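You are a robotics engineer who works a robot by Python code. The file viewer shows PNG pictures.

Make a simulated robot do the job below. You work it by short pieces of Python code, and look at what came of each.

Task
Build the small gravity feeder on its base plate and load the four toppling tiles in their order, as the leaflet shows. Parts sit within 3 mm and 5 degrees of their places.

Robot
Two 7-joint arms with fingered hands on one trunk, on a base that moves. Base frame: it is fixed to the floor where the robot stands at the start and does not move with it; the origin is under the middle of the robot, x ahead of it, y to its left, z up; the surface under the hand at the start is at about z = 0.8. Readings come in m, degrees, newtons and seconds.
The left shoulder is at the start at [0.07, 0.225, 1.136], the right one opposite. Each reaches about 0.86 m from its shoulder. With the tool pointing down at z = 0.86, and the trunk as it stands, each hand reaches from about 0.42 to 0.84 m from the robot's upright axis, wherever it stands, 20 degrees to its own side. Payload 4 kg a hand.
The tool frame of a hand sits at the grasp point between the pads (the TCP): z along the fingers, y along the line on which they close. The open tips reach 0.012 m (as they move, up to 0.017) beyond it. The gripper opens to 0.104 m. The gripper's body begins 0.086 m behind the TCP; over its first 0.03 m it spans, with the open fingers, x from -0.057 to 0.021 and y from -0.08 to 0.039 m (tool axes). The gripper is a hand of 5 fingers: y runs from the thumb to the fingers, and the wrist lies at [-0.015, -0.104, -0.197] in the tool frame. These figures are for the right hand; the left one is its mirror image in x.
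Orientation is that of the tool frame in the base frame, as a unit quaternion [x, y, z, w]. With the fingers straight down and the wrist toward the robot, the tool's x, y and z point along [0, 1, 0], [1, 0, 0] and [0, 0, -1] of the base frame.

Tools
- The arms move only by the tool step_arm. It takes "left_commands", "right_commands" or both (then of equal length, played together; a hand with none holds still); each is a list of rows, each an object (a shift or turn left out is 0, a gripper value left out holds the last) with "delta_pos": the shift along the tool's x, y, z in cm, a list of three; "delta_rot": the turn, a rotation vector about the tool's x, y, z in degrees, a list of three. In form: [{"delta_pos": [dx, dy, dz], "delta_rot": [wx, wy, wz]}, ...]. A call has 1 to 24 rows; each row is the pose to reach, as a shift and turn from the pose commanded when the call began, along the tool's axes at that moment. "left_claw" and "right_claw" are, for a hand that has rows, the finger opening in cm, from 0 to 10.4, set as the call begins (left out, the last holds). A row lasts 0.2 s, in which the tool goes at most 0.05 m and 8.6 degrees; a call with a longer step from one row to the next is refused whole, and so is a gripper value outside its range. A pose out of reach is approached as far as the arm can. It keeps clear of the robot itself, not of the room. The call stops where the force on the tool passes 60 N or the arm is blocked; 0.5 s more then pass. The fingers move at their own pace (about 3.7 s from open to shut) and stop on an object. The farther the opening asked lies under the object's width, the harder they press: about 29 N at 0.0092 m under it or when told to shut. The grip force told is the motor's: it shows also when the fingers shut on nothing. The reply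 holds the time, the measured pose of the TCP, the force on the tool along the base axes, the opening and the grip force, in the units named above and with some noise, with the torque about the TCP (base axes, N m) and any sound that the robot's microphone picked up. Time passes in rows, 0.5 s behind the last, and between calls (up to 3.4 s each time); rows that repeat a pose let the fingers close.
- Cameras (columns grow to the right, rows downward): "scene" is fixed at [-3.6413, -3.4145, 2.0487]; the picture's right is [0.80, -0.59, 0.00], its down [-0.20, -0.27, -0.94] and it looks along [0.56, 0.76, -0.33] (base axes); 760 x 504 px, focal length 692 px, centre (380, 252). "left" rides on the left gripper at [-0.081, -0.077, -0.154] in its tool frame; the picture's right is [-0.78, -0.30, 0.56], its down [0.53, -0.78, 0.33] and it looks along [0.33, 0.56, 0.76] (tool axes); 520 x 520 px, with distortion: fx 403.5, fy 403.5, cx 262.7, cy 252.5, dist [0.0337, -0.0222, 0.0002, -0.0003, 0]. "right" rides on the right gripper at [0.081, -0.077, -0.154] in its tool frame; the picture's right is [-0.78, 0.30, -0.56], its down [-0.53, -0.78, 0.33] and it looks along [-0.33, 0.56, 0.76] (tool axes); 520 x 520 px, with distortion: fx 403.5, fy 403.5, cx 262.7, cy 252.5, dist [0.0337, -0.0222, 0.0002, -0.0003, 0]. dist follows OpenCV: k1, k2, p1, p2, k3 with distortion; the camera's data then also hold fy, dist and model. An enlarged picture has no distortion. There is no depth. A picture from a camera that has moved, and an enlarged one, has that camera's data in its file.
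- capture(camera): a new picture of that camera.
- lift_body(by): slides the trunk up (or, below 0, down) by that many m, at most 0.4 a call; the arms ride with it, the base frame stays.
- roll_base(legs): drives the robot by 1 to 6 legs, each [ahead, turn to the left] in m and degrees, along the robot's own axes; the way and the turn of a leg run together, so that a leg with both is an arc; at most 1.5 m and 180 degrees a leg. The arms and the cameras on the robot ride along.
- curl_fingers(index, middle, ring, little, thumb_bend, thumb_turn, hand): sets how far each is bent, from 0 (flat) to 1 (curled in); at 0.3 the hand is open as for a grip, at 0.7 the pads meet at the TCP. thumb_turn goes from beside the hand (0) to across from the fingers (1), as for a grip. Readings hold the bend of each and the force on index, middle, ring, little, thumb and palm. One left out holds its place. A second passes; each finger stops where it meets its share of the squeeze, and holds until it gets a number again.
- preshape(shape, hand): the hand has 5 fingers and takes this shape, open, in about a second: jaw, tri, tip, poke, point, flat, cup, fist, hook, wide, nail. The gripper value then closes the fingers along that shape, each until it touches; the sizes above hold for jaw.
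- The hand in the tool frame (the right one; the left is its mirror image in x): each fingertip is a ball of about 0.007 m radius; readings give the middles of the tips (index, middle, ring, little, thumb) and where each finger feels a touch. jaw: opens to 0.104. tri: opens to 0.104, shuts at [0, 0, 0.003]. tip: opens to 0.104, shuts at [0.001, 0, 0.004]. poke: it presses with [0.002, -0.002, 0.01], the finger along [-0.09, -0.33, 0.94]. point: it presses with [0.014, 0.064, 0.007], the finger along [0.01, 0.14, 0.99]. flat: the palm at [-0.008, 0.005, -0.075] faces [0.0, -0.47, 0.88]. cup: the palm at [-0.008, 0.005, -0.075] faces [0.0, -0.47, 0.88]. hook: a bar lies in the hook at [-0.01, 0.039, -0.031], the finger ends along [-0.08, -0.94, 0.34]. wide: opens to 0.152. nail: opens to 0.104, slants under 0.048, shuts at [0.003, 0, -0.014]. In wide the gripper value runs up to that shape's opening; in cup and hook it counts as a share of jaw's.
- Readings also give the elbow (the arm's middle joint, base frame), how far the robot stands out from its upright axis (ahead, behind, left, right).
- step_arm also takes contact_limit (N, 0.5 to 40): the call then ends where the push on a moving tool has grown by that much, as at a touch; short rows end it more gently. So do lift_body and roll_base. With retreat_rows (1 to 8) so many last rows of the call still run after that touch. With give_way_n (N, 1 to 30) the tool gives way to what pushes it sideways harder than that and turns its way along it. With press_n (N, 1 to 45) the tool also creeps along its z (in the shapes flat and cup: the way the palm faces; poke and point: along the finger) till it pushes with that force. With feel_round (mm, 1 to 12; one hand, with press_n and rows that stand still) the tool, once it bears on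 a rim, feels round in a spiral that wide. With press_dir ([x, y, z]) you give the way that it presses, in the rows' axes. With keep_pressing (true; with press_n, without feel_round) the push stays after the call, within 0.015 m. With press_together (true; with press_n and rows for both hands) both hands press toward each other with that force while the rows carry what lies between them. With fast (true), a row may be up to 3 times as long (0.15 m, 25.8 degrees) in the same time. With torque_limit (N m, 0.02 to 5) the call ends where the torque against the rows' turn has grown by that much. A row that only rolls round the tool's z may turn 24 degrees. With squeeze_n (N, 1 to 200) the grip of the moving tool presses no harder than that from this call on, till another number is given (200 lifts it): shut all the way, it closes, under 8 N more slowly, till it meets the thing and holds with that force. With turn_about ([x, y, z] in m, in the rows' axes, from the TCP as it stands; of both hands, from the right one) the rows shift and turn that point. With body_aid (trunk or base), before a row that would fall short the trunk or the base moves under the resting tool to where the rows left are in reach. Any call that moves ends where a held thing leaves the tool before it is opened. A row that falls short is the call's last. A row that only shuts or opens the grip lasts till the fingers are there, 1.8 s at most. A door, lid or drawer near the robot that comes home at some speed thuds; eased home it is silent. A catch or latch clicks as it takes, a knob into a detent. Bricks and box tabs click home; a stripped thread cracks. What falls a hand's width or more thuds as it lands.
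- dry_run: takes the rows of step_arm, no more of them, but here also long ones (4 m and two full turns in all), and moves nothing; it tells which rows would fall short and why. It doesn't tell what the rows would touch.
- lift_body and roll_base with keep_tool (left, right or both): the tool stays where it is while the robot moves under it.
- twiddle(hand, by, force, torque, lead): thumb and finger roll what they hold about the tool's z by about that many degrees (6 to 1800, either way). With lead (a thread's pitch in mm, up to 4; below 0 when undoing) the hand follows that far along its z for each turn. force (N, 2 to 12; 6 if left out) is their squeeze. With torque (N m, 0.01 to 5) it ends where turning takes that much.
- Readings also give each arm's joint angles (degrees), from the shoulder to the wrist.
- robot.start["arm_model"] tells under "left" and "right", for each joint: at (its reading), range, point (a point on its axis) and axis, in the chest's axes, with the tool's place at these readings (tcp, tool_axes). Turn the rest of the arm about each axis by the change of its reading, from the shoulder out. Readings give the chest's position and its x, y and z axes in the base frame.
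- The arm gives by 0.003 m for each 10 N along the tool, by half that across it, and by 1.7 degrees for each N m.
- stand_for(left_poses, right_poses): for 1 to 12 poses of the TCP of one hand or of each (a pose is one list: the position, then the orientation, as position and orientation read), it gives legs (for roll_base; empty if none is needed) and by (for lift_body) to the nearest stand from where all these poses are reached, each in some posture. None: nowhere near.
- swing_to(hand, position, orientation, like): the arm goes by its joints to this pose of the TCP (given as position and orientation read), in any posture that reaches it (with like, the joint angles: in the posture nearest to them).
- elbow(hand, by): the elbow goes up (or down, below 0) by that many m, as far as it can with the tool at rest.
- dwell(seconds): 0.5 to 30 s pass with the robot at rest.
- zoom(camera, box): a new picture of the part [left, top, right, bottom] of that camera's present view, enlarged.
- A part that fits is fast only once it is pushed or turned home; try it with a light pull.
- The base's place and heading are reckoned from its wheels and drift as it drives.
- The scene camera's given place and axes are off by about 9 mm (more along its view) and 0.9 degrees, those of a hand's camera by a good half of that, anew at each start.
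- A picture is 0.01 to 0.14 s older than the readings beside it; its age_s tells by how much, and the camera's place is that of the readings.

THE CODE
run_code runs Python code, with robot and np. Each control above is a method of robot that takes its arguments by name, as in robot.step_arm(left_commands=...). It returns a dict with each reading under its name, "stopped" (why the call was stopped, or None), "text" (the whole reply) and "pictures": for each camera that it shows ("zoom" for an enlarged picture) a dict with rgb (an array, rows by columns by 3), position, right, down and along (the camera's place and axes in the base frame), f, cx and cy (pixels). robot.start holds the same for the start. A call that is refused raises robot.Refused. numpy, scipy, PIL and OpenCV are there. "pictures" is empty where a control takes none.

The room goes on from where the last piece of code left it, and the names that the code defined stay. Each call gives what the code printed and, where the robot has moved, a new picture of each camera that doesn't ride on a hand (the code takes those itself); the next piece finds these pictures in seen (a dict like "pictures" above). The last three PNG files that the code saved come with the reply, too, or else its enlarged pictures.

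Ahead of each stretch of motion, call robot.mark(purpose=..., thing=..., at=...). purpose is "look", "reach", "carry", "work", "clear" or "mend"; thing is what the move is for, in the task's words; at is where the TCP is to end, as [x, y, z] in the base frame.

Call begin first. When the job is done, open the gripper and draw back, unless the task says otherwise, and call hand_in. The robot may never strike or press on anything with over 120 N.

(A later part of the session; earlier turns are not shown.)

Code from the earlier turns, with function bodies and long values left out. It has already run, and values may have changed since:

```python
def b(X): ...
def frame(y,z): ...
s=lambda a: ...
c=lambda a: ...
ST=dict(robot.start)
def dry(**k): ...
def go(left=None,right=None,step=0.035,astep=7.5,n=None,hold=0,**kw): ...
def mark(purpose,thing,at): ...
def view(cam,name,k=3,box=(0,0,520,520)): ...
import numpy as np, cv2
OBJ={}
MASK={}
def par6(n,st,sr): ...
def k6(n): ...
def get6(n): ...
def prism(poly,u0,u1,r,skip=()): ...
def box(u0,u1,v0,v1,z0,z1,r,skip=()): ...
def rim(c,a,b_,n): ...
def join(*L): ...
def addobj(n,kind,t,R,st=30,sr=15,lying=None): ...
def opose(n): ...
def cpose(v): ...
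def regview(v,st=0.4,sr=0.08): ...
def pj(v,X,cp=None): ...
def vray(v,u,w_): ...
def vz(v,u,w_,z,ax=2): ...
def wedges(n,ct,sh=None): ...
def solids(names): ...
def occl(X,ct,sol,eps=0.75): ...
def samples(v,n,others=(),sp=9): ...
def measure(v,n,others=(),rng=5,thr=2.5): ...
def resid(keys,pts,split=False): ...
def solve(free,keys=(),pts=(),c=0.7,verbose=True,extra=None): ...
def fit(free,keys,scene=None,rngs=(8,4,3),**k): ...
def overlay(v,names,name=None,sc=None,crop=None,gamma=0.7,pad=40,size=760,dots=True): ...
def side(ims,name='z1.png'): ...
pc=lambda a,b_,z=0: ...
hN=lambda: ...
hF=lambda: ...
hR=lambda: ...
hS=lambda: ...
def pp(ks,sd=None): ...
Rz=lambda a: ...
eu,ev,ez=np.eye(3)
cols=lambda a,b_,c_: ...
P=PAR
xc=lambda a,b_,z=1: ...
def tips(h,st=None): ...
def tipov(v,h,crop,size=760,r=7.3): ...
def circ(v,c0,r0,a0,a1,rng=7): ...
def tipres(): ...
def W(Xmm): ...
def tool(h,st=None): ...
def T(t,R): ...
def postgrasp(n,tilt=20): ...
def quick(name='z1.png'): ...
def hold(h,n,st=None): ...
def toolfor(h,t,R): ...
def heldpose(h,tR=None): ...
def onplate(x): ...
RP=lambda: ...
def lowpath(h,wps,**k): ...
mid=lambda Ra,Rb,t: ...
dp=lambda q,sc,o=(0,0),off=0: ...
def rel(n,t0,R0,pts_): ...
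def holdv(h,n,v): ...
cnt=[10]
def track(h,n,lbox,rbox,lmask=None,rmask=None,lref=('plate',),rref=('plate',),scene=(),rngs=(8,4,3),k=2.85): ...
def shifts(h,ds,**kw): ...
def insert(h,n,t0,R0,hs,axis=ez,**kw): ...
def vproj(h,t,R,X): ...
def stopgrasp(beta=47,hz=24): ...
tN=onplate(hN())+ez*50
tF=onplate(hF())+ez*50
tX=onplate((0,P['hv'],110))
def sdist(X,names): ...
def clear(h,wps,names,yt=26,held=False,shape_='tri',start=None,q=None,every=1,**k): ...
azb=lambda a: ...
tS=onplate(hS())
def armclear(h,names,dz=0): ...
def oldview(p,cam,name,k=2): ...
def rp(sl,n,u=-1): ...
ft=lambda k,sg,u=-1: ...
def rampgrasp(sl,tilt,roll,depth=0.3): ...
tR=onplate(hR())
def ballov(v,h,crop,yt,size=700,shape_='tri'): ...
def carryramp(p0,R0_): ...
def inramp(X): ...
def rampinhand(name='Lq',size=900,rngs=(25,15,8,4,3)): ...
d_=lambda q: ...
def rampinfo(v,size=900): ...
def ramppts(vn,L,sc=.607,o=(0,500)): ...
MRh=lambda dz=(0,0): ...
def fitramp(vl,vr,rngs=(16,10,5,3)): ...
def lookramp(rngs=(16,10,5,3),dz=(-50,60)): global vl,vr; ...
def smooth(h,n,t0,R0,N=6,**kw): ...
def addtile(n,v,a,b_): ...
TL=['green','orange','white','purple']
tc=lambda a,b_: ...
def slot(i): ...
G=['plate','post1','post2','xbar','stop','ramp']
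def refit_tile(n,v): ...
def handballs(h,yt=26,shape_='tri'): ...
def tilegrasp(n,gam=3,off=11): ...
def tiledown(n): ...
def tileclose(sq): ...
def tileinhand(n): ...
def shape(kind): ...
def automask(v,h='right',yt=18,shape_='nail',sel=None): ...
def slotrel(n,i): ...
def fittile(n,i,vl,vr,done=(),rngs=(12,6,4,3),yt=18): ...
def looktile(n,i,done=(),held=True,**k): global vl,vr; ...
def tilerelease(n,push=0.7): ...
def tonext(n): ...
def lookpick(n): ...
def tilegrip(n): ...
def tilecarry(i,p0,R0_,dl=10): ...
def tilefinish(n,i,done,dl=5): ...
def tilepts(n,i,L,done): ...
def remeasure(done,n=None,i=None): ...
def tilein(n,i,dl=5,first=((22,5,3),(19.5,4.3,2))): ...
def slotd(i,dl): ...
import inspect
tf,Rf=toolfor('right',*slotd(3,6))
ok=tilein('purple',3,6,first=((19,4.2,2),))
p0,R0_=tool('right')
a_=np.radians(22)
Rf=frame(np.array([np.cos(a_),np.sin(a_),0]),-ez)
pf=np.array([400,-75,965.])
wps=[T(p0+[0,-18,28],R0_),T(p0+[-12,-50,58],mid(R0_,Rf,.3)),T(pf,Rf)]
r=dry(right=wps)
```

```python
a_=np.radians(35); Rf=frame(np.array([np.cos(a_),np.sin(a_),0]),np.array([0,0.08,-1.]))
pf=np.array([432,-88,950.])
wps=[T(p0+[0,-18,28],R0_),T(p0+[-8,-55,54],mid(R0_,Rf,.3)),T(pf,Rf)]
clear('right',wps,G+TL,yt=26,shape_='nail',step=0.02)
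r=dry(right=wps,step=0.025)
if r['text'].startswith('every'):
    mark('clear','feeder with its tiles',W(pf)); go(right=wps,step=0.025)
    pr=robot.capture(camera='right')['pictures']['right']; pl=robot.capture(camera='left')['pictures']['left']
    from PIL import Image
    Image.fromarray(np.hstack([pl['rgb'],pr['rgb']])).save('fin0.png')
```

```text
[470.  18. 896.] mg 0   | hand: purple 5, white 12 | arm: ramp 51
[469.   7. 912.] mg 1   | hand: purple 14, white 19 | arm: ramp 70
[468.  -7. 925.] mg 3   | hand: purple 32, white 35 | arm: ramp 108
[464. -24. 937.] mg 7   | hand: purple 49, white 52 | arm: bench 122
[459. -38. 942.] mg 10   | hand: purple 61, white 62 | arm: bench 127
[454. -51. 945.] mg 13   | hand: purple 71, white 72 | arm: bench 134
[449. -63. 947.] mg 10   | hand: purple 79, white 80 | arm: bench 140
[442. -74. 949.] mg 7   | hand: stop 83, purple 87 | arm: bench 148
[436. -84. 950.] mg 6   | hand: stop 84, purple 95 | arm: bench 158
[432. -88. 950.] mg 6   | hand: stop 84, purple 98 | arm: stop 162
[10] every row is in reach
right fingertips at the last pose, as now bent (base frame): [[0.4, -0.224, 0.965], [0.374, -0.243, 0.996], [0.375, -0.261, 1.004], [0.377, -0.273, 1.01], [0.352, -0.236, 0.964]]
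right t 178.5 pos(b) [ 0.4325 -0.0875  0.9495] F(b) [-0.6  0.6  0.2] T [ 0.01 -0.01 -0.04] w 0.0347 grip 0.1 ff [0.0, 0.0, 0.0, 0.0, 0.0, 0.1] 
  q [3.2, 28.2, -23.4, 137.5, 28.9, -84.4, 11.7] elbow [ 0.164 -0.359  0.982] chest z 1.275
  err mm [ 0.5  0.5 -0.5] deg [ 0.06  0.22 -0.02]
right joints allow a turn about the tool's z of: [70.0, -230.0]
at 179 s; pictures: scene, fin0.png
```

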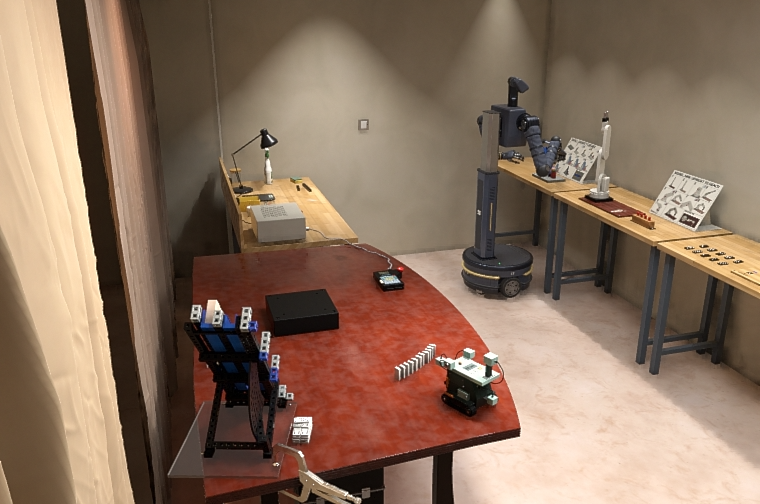

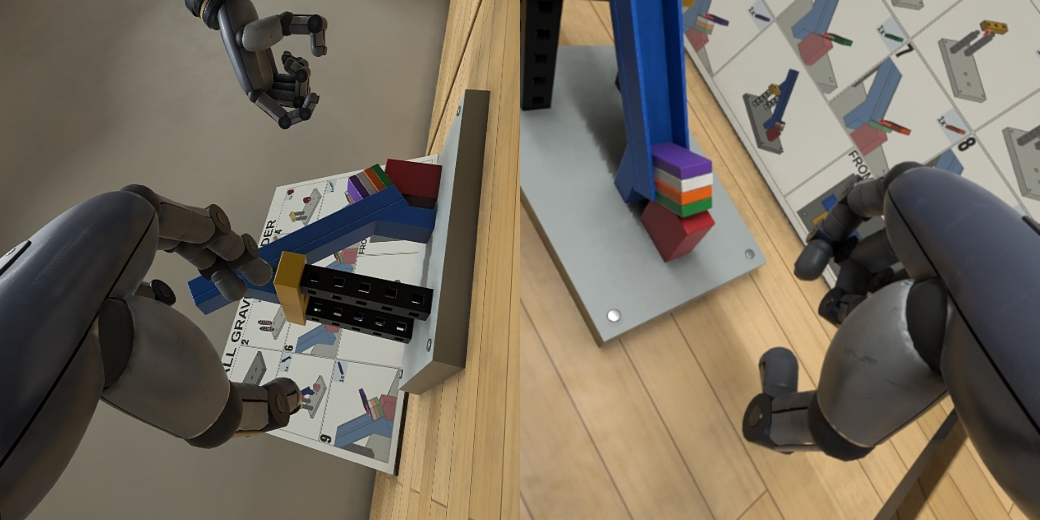

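```python
cnt[0]+=1
vl=view('left','L%d'%cnt[0],k=5,box=(180,80,500,400)); regview(vl,st=.8,sr=.2)
vr=view('right','R%d'%cnt[0],k=4,box=(0,0,260,360)); regview(vr,st=.8,sr=.2)
a,b_=vl['name'],vr['name']; S=G+list(TL)
MASK[a]=automask(vl,yt=25,sel=(48,54,60))
KA=[(a,x) for x in('plate','stop','ramp','post1','post2','xbar')]; KB=[(b_,x) for x in('plate','stop','ramp','post1')]
fit(k6(a),KA,scene=S,rngs=(12,6,3)); fit(k6(b_),KB,scene=S,rngs=(16,8,4,3))
for j,m in enumerate(['green','orange','white','purple']):
    addobj(m,'tile',*slot(j),st=1.5,sr=[1.5,2,2]); fit(k6(m),[(a,m),(b_,m)],scene=S,rngs=(8,4,3)); slotrel(m,j)
side([overlay(vl,S,crop=(1300,700,2300,1700),size=900),overlay(vr,S,crop=(300,480,900,1080),size=900)])
```

```text
L41/plate n217 0.30 L41/stop n91 0.34 L41/ramp n242 0.60 L41/post1 n282 0.55 L41/post2 n242 0.36 L41/xbar n114 0.43 
R41/plate n160 0.33 R41/stop n108 0.78 R41/ramp n168 0.47 R41/post1 n145 0.25 
L41/green n45 0.35 R41/green n59 0.60 
green rot(u,-n,t) [-0.28 -0.13  0.86]  [u,n,t] inner [-1.01  0.28 -0.51] mid [-0.66  0.26 -0.39] outer [-0.29  0.27 -0.27]
L41/orange n32 0.41 R41/orange n61 0.40 
orange rot(u,-n,t) [-0.81 -1.34 -0.99]  [u,n,t] inner [ 0.22  0.36 -0.38] mid [-0.29  0.3  -0.05] outer [-0.61  0.35  0.29]
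L41/white n31 0.90 R41/white n61 0.21 
white rot(u,-n,t) [-1.26 -1.28 -1.41]  [u,n,t] inner [ 1.61  0.28 -0.25] mid [0.93 0.18 0.26] outer [0.42 0.25 0.79]
L41/purple n37 0.89 R41/purple n62 0.28 
purple rot(u,-n,t) [-1.07 -1.   -0.5 ]  [u,n,t] inner [0.08 0.84 0.18] mid [-0.2   0.76  0.63] outer [-0.34  0.83  1.08]
at 179 s; pictures: z1.png
```

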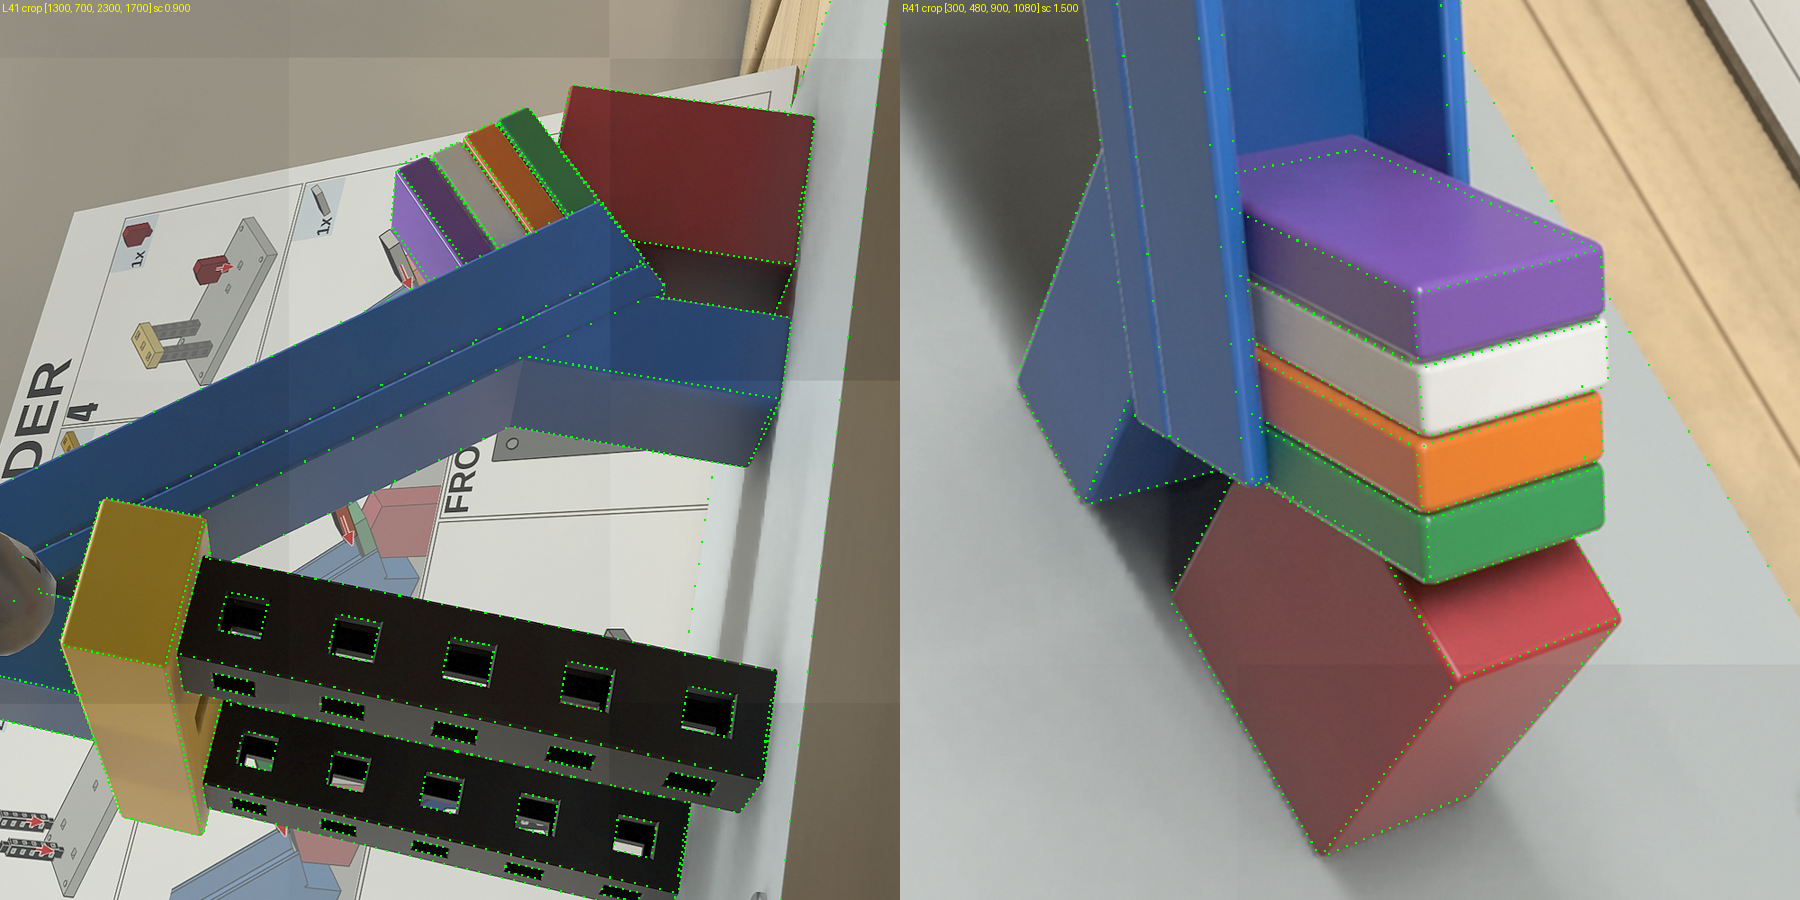

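```python
TLs=['green','orange','white','purple']
for n in ['post1','post2','xbar','stop','ramp']:
    t,R=opose(n); addobj(n,OBJ[n]['kind'],t,R,st=[.7,.7,.4],sr=[.7,.7,1.0])
for j,m in enumerate(TLs):
    t,R=slot(j); addobj(m,'tile',t+R[:,1]*0.3+R[:,2]*0.3*j,R,st=1.5,sr=[1.5,2,2])
KK=KA+KB+[(v_,m) for v_ in(a,b_) for m in TLs]
keys=k6(a)+k6(b_)
for n in ['post1','post2','xbar','stop','ramp']+TLs: keys+=k6(n)
fit(keys,KK,scene=S,rngs=(10,6,4,3))
rel('post1',tN,RP(),[(0,0,0)]);rel('post2',tF,RP(),[(0,0,0)]);rel('xbar',tX,RP(),[(0,0,0)]);rel('stop',tS,RP(),[(0,0,0)]);rel('ramp',tR,RP(),[(0,0,0),(0,92,120)])
for j,m in enumerate(TLs): slotrel(m,j)
def slotnom(i):
    t,R=tR,RP(); tt=R@[0,c(50),s(50)]; nn=R@[0,-s(50),c(50)]; o=t+R@[0,P['rov'],P['roz']]
    s0=(tS+R@[0,(P['s1']+P['s2'])/2,(P['sh1']+P['sh2'])/2]-o)@tt
    return o+tt*(s0+0.1+4+8*i)+nn*24,cols(R[:,0],-nn,tt)
for j,m in enumerate(TLs): rel(m,*slotnom(j),[(0,0,0)])
side([overlay(vl,S,crop=(1690,780,2050,1140),size=900),overlay(vr,S,crop=(450,520,850,920),size=900)])
```

```text
L41/plate n222 0.35 L41/stop n91 0.34 L41/ramp n239 0.47 L41/post1 n283 0.56 L41/post2 n241 0.29 L41/xbar n115 0.38 R41/plate n159 0.09 R41/stop n109 0.30 R41/ramp n168 0.42 R41/post1 n155 0.25 L41/green n45 0.41 L41/orange n33 0.56 L41/white n32 0.65 L41/purple n48 0.63 R41/green n59 0.62 R41/orange n61 0.35 R41/white n61 0.19 R41/purple n88 0.32 
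post1 rot err deg [-0.09  0.04  0.4 ] ('at', (0, 0, 0), array([0.05, 0.32, 0.08]))
post2 rot err deg [0.   0.23 0.12] ('at', (0, 0, 0), array([ 0.55, -0.11, -0.08]))
xbar rot err deg [-0.04  0.32 -0.12] ('at', (0, 0, 0), array([-0.14,  0.39, -0.26]))
stop rot err deg [ 0.26 -0.13  1.09] ('at', (0, 0, 0), array([-0.14, -0.3 ,  0.28]))
ramp rot err deg [-0.22 -0.04 -0.79] ('at', (0, 0, 0), array([-0.27,  0.14,  0.27])) ('at', (0, 92, 120), array([ 0.91,  0.57, -0.08]))
green rot(u,-n,t) [-0.44 -0.65  0.32]  [u,n,t] inner [-0.69  0.31 -0.4 ] mid [-0.61  0.27 -0.22] outer [-0.43  0.3  -0.03]
orange rot(u,-n,t) [-0.95 -1.6  -1.39]  [u,n,t] inner [ 0.51  0.29 -0.3 ] mid [-0.19  0.21  0.09] outer [-0.66  0.27  0.48]
white rot(u,-n,t) [-1.16 -1.38 -1.53]  [u,n,t] inner [1.59 0.27 0.07] mid [0.84 0.18 0.54] outer [0.29 0.25 1.02]
purple rot(u,-n,t) [ 1.06 -2.52  0.88]  [u,n,t] inner [-0.44  0.35  2.11] mid [-0.24  0.41  1.67] outer [0.32 0.33 1.24]
green rot err deg [-0.66 -0.33 -0.13] ('at', (0, 0, 0), array([-1.4 , -0.38, -0.04]))
orange rot err deg [-1.19 -2.15 -0.82] ('at', (0, 0, 0), array([-0.9 , -0.12,  0.14]))
white rot err deg [-1.4  -2.07 -1.08] ('at', (0, 0, 0), array([0.2 , 0.19, 0.44]))
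purple rot err deg [ 0.83 -1.42  1.51] ('at', (0, 0, 0), array([-0.81,  0.79,  1.44]))
at 179 s; pictures: z1.png
```

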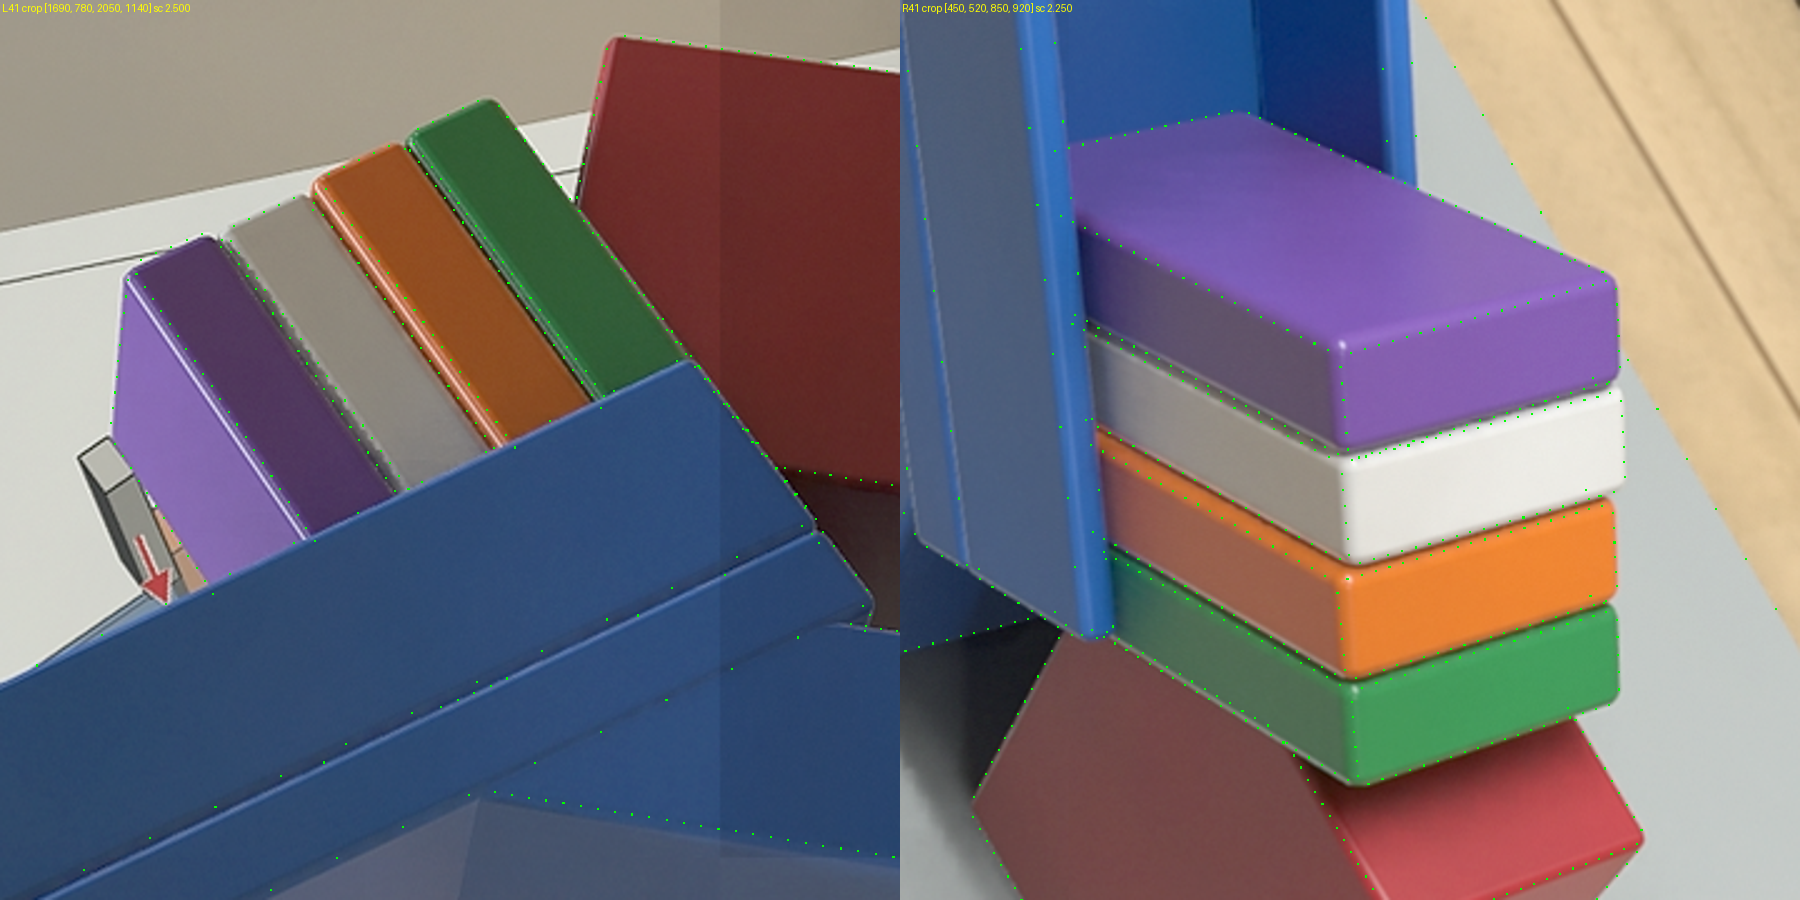

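```python
z1=robot.zoom(camera='right',box=[205,55,315,165])['pictures']['zoom']['rgb']
z2=robot.zoom(camera='left',box=[305,360,420,475])['pictures']['zoom']['rgb']
z3=robot.zoom(camera='left',box=[180,80,500,400])['pictures']['zoom']['rgb']
Image.fromarray(np.hstack([z1,np.rot90(z2,-1),np.rot90(z3,-1)])).save('fin1.png')
s0=robot.start['pictures']['scene']['rgb']; s1=robot.capture(camera='scene')['pictures']['scene']['rgb']
cr=lambda x:cv2.resize(x[60:330,440:760],None,fx=2.6,fy=2.6,interpolation=cv2.INTER_CUBIC)
Image.fromarray(np.hstack([cr(s0),cr(s1)])).save('fin2.png')
for h,sh in (('left',ST['left_shape']),('right',ST['right_shape'])):
    t,R=tool(h); print(h,sh,ST[h+'_width'],t.round())
    tips=np.array(ST[h+'_fingertips']); X=np.array([1000*b(p) for p in tips]); print({n_:round(float(d.min())) for n_,d in sdist(X,G+list(TL)).items()})
```

```text
left tri 0.0465 [306. 226. 916.]
{'plate': 884, 'post1': 914, 'post2': 954, 'xbar': 1011, 'stop': 815, 'ramp': 815, 'green': 958, 'orange': 964, 'white': 971, 'purple': 977, 'bench': 257, 'leaflet': 74, 'white arm': 674}
right nail 0.0347 [432. -87. 950.]
{'plate': 901, 'post1': 932, 'post2': 971, 'xbar': 1030, 'stop': 833, 'ramp': 833, 'green': 974, 'orange': 981, 'white': 987, 'purple': 994, 'bench': 284, 'leaflet': 119, 'white arm': 681}
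at 179 s; pictures: fin1.png, fin2.png
```

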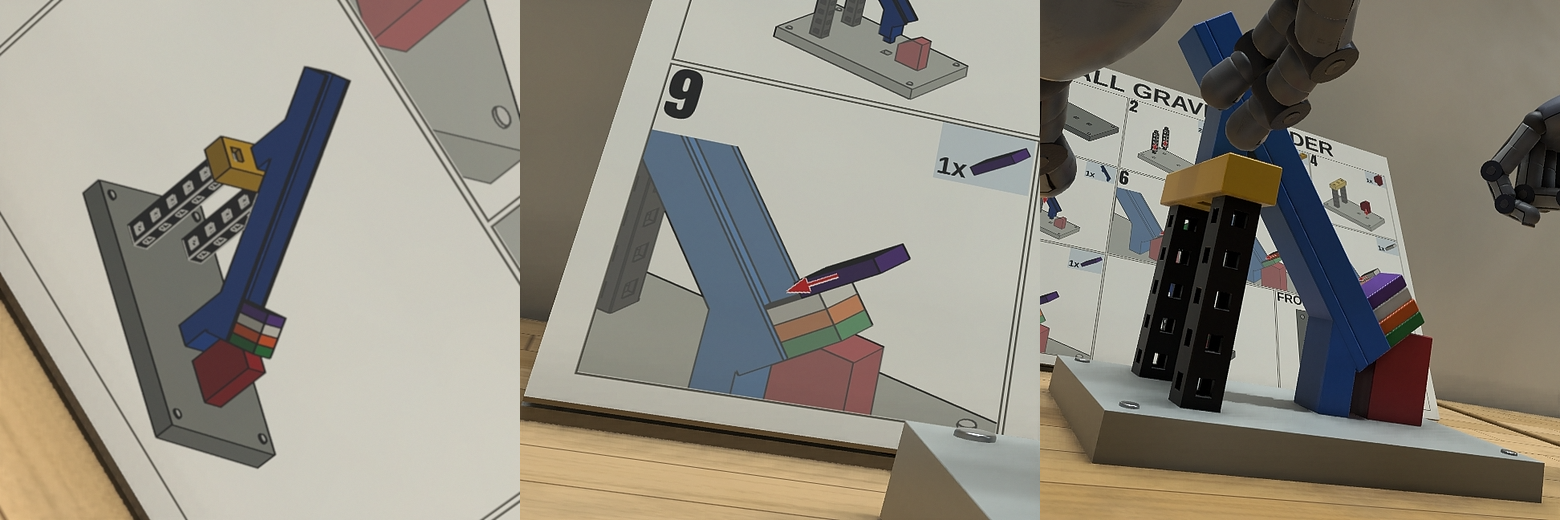

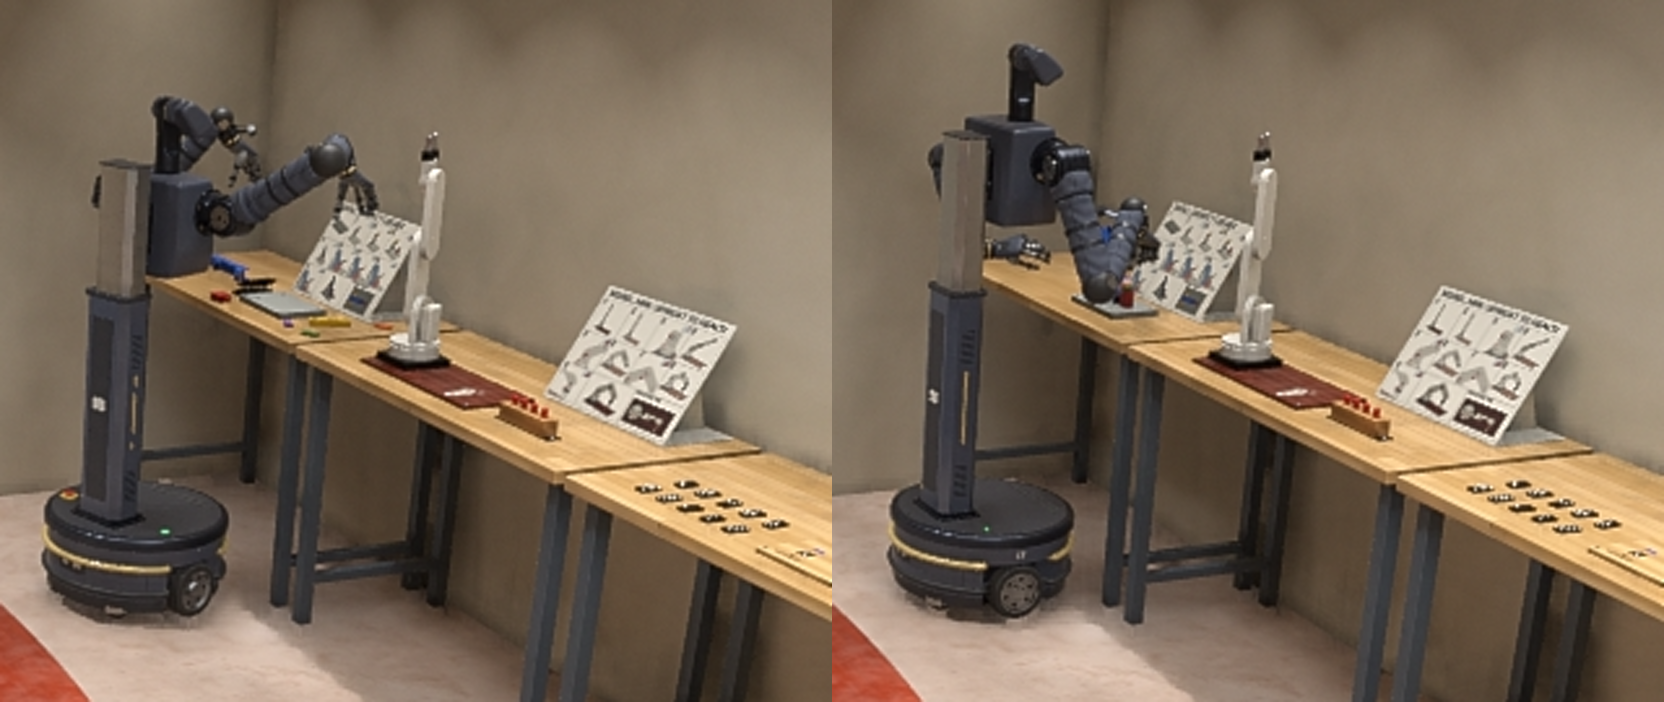

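Request:
hand_in()

```text
Handed in.
```

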